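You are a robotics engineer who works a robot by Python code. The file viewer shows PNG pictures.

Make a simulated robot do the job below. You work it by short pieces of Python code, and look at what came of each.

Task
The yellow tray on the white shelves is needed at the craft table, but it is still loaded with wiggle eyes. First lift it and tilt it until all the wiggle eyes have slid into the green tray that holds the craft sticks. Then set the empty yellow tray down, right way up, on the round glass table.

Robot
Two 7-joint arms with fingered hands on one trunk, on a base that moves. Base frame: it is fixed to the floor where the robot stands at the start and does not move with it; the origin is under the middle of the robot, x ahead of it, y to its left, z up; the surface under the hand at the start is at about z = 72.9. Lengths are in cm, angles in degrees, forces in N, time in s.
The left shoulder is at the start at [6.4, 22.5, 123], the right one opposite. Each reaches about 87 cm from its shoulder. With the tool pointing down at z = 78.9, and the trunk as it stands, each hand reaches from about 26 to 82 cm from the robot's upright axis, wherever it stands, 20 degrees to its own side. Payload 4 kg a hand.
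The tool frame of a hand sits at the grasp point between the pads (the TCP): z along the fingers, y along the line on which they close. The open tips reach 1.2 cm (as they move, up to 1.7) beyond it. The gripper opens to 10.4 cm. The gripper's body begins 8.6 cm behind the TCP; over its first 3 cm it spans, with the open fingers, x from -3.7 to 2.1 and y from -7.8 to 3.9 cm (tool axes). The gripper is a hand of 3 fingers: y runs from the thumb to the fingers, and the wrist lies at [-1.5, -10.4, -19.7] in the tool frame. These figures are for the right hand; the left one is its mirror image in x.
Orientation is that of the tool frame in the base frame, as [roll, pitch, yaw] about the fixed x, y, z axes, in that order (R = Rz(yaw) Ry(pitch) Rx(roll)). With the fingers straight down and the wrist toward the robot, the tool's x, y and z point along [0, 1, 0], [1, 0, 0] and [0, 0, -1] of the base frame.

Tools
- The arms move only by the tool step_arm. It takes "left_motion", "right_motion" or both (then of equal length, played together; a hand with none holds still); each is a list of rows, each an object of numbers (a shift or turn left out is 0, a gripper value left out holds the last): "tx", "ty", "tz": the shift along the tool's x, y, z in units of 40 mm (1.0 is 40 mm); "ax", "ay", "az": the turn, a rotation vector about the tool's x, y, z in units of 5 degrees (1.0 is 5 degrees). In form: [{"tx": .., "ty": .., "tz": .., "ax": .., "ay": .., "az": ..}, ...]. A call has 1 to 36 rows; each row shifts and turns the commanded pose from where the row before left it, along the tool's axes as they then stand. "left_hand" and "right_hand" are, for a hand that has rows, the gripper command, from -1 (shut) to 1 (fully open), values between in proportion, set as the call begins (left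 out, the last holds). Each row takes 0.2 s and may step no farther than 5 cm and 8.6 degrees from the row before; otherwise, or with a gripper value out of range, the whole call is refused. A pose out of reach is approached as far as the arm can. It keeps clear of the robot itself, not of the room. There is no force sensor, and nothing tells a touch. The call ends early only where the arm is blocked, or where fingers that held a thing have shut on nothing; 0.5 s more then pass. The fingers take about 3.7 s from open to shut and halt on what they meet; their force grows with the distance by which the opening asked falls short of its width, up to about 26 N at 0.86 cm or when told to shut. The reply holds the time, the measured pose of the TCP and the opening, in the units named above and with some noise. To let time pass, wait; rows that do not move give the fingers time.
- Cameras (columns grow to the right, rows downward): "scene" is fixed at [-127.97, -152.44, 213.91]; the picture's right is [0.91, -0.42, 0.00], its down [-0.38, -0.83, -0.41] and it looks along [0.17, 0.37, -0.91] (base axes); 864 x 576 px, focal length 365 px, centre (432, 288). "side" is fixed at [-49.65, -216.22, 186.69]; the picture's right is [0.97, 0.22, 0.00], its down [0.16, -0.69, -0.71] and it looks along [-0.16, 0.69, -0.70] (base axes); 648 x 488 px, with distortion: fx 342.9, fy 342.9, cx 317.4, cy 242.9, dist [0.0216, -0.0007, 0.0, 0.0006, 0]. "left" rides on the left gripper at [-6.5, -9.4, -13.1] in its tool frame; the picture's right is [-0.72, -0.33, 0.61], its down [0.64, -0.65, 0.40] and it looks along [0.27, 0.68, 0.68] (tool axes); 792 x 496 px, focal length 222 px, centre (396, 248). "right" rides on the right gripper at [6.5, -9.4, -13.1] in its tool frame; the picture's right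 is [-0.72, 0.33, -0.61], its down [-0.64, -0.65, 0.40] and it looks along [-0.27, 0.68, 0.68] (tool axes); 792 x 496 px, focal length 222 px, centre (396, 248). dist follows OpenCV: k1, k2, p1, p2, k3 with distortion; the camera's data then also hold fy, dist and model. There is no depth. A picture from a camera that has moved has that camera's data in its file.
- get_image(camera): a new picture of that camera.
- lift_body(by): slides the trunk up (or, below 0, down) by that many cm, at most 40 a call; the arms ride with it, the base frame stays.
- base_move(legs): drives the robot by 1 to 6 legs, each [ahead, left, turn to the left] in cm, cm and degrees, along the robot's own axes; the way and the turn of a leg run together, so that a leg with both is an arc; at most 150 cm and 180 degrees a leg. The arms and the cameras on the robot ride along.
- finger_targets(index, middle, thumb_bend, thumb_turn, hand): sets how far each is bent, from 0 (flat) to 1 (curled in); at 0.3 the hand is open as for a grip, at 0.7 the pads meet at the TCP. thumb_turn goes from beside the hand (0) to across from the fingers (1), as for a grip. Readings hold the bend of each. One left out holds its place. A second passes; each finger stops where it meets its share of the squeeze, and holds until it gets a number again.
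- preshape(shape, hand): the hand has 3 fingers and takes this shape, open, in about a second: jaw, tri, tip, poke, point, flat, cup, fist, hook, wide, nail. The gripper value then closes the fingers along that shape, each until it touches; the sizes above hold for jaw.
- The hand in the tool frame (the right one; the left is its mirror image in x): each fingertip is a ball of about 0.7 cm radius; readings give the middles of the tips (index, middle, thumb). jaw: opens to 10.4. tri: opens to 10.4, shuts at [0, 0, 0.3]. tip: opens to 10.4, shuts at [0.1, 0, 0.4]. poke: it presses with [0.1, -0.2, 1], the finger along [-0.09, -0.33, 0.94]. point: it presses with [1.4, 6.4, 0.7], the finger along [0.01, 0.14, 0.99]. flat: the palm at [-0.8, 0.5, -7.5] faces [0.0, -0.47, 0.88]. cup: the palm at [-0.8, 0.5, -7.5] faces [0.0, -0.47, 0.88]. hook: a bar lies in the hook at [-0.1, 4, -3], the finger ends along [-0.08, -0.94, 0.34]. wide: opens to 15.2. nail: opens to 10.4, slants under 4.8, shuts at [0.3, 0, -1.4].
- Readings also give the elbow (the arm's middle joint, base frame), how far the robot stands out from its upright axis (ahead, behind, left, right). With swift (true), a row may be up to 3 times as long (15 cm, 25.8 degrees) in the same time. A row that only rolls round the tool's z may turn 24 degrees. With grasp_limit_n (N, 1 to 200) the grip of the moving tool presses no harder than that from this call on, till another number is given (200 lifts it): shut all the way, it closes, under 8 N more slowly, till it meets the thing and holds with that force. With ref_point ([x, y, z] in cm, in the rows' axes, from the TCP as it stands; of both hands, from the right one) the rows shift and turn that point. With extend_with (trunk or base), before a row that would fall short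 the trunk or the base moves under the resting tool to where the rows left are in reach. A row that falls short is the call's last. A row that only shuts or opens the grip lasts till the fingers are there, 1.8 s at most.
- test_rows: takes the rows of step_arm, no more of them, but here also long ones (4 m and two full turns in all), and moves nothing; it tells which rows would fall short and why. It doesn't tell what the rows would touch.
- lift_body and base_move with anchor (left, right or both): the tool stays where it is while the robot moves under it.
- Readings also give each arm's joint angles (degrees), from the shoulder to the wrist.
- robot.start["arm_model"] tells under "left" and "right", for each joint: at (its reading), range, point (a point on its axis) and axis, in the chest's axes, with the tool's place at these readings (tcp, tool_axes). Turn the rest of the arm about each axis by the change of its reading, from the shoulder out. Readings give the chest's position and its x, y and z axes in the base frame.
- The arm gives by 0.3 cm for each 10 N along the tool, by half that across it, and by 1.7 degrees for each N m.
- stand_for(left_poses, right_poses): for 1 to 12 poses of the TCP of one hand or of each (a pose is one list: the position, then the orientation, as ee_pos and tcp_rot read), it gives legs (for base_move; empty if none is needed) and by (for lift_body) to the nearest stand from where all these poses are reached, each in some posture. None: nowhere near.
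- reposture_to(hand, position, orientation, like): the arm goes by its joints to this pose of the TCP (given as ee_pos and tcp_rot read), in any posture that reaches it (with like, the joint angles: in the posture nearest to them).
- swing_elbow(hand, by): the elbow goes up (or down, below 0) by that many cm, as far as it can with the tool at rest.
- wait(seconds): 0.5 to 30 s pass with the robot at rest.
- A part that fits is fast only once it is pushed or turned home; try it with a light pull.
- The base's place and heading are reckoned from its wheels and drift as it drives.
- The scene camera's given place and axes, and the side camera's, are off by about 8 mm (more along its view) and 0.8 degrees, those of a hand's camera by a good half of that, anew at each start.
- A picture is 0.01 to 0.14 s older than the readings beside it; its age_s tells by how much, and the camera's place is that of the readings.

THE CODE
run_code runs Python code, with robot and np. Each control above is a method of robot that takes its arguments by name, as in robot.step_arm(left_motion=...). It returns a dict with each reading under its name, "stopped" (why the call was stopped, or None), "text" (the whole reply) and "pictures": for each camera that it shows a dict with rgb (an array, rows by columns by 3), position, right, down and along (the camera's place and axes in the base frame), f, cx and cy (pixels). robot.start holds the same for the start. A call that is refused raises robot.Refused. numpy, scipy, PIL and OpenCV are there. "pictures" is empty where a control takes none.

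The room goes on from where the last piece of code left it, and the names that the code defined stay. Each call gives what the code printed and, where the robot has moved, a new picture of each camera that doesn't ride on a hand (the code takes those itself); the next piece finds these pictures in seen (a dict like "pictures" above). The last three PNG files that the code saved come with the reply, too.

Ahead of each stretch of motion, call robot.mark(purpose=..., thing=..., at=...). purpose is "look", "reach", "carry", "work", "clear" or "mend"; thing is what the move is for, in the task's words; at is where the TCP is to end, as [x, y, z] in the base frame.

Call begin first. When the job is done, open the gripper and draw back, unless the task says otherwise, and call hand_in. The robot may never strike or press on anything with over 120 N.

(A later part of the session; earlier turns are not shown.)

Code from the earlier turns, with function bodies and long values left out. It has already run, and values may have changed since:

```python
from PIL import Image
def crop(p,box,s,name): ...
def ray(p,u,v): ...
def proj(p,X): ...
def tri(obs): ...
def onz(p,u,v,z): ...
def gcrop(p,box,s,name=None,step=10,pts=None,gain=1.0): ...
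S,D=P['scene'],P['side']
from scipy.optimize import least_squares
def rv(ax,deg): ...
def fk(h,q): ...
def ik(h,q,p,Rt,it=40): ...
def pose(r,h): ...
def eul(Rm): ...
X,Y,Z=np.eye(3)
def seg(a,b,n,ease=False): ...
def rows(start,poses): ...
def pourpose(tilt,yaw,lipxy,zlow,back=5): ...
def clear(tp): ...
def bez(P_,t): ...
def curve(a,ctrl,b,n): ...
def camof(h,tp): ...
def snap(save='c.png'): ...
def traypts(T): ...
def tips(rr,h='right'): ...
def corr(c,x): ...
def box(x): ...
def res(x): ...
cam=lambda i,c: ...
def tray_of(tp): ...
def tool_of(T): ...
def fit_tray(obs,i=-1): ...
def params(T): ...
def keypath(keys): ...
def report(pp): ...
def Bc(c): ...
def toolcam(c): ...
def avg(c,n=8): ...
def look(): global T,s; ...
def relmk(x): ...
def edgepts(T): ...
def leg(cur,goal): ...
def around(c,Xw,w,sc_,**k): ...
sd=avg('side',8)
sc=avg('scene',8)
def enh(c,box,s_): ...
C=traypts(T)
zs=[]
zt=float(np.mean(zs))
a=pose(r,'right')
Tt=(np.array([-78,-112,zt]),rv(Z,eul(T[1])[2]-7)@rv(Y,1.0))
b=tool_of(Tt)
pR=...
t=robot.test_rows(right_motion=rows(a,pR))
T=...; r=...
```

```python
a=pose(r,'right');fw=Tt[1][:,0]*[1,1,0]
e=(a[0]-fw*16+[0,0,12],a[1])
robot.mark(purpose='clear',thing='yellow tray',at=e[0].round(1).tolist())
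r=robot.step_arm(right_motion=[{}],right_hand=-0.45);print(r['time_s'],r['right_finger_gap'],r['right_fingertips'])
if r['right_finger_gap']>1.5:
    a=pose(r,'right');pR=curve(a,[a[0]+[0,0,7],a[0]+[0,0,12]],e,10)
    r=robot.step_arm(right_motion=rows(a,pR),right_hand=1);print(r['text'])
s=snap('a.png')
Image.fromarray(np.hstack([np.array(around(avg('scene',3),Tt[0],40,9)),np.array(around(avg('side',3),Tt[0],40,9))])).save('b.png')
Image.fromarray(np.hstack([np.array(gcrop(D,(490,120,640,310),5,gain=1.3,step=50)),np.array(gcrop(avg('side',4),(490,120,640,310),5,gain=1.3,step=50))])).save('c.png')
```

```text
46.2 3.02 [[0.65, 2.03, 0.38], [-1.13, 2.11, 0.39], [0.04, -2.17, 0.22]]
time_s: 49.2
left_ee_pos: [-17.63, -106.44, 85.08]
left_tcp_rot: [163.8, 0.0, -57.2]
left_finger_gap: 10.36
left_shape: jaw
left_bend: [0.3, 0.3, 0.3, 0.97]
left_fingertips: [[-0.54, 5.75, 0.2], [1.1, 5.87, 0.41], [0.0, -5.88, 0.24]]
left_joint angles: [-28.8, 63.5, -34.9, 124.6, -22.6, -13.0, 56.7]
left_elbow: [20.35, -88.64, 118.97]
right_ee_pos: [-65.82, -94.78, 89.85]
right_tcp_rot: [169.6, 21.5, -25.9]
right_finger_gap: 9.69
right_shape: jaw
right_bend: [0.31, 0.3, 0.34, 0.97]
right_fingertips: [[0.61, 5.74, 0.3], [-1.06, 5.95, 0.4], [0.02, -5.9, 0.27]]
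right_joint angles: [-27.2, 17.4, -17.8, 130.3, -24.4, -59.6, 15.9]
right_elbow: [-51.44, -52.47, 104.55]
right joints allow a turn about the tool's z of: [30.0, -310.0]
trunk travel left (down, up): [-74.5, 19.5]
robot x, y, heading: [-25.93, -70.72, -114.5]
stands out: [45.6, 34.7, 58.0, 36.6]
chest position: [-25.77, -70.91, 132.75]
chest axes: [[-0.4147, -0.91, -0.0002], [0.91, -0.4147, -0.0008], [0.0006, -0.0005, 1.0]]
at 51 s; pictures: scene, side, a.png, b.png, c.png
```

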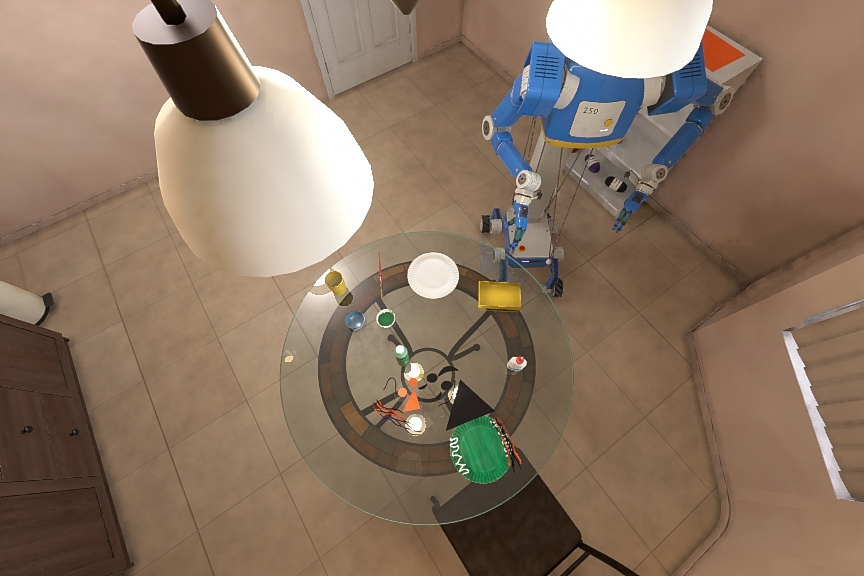

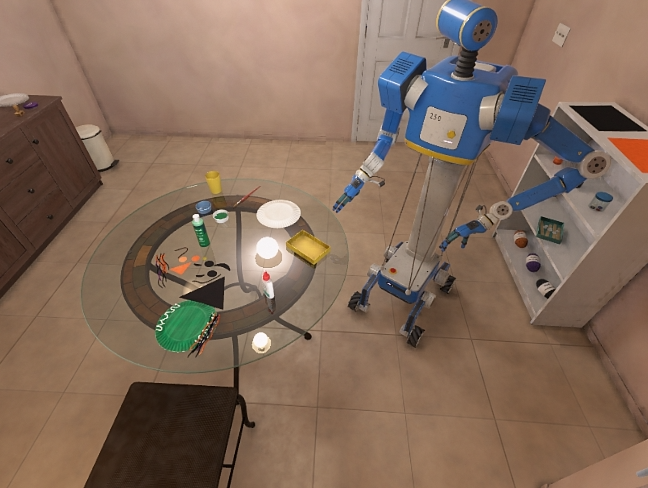

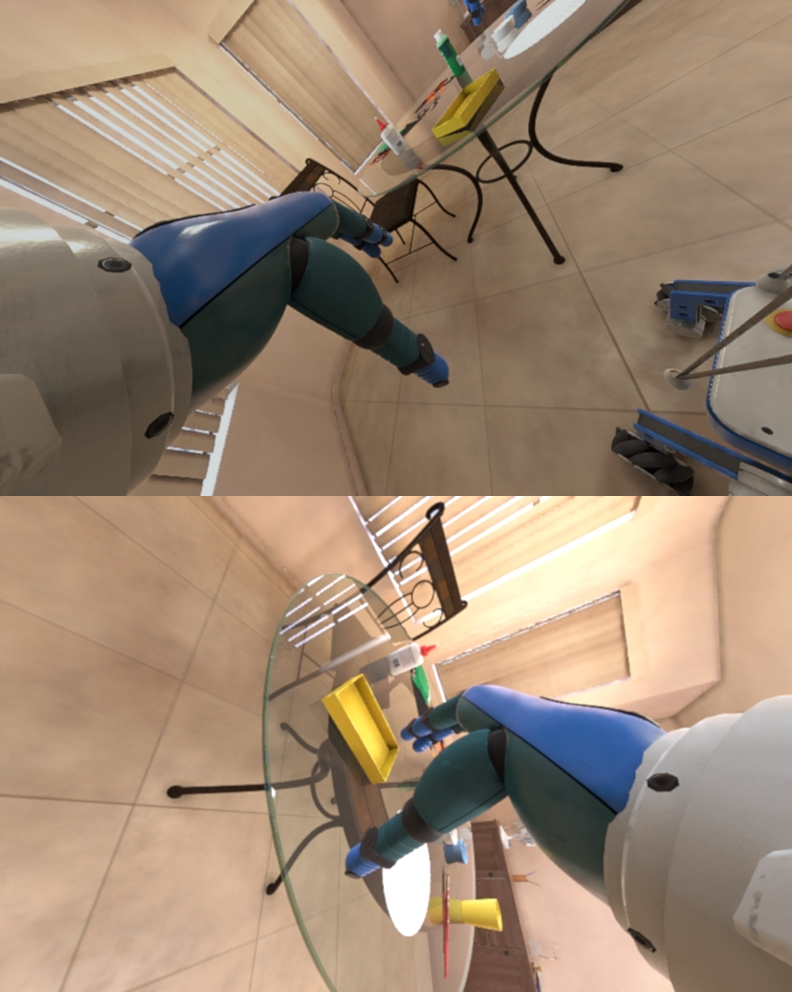

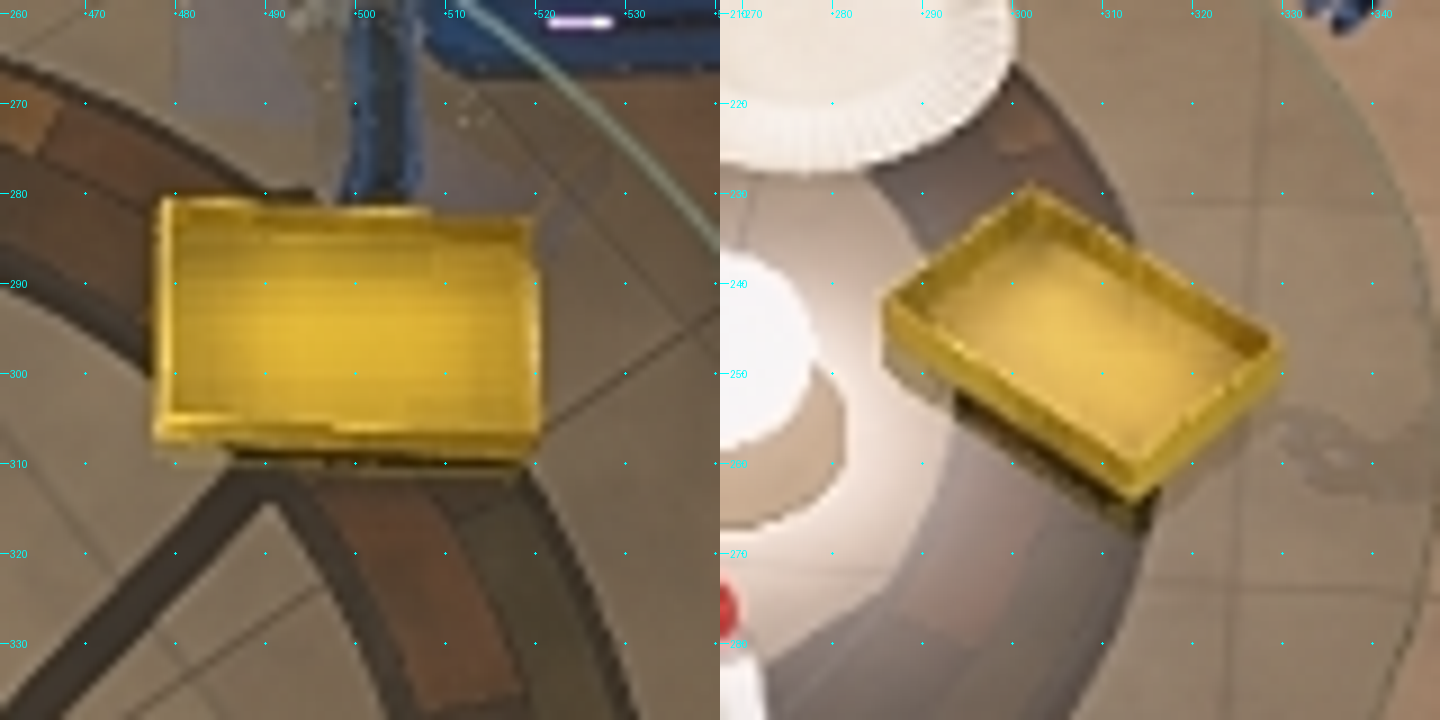

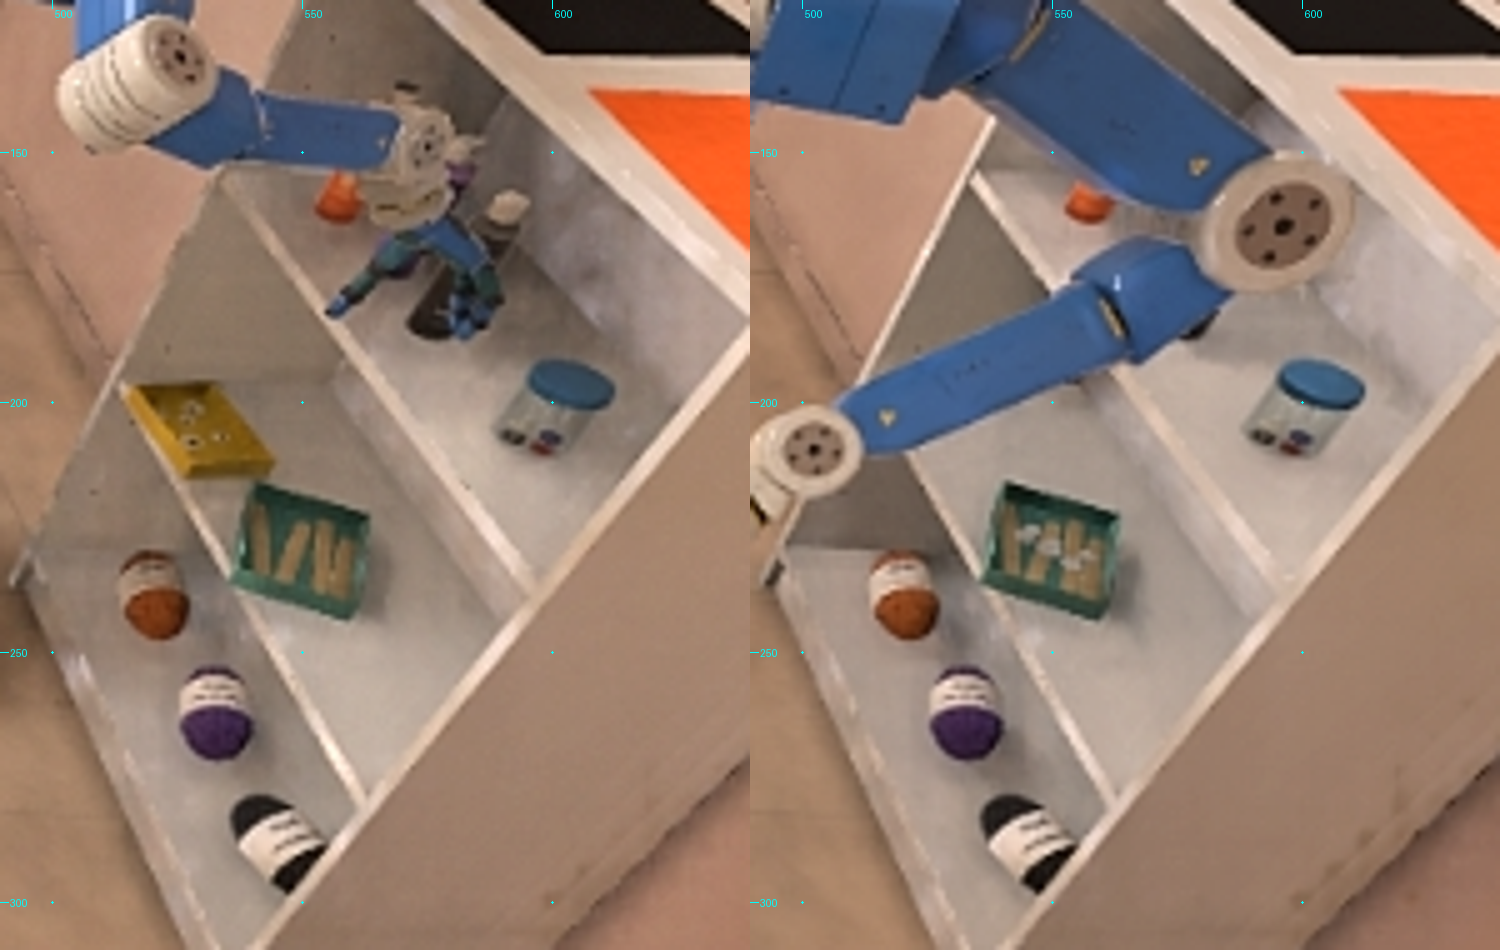

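Request:
hand_in()

```text
Handed in.
```

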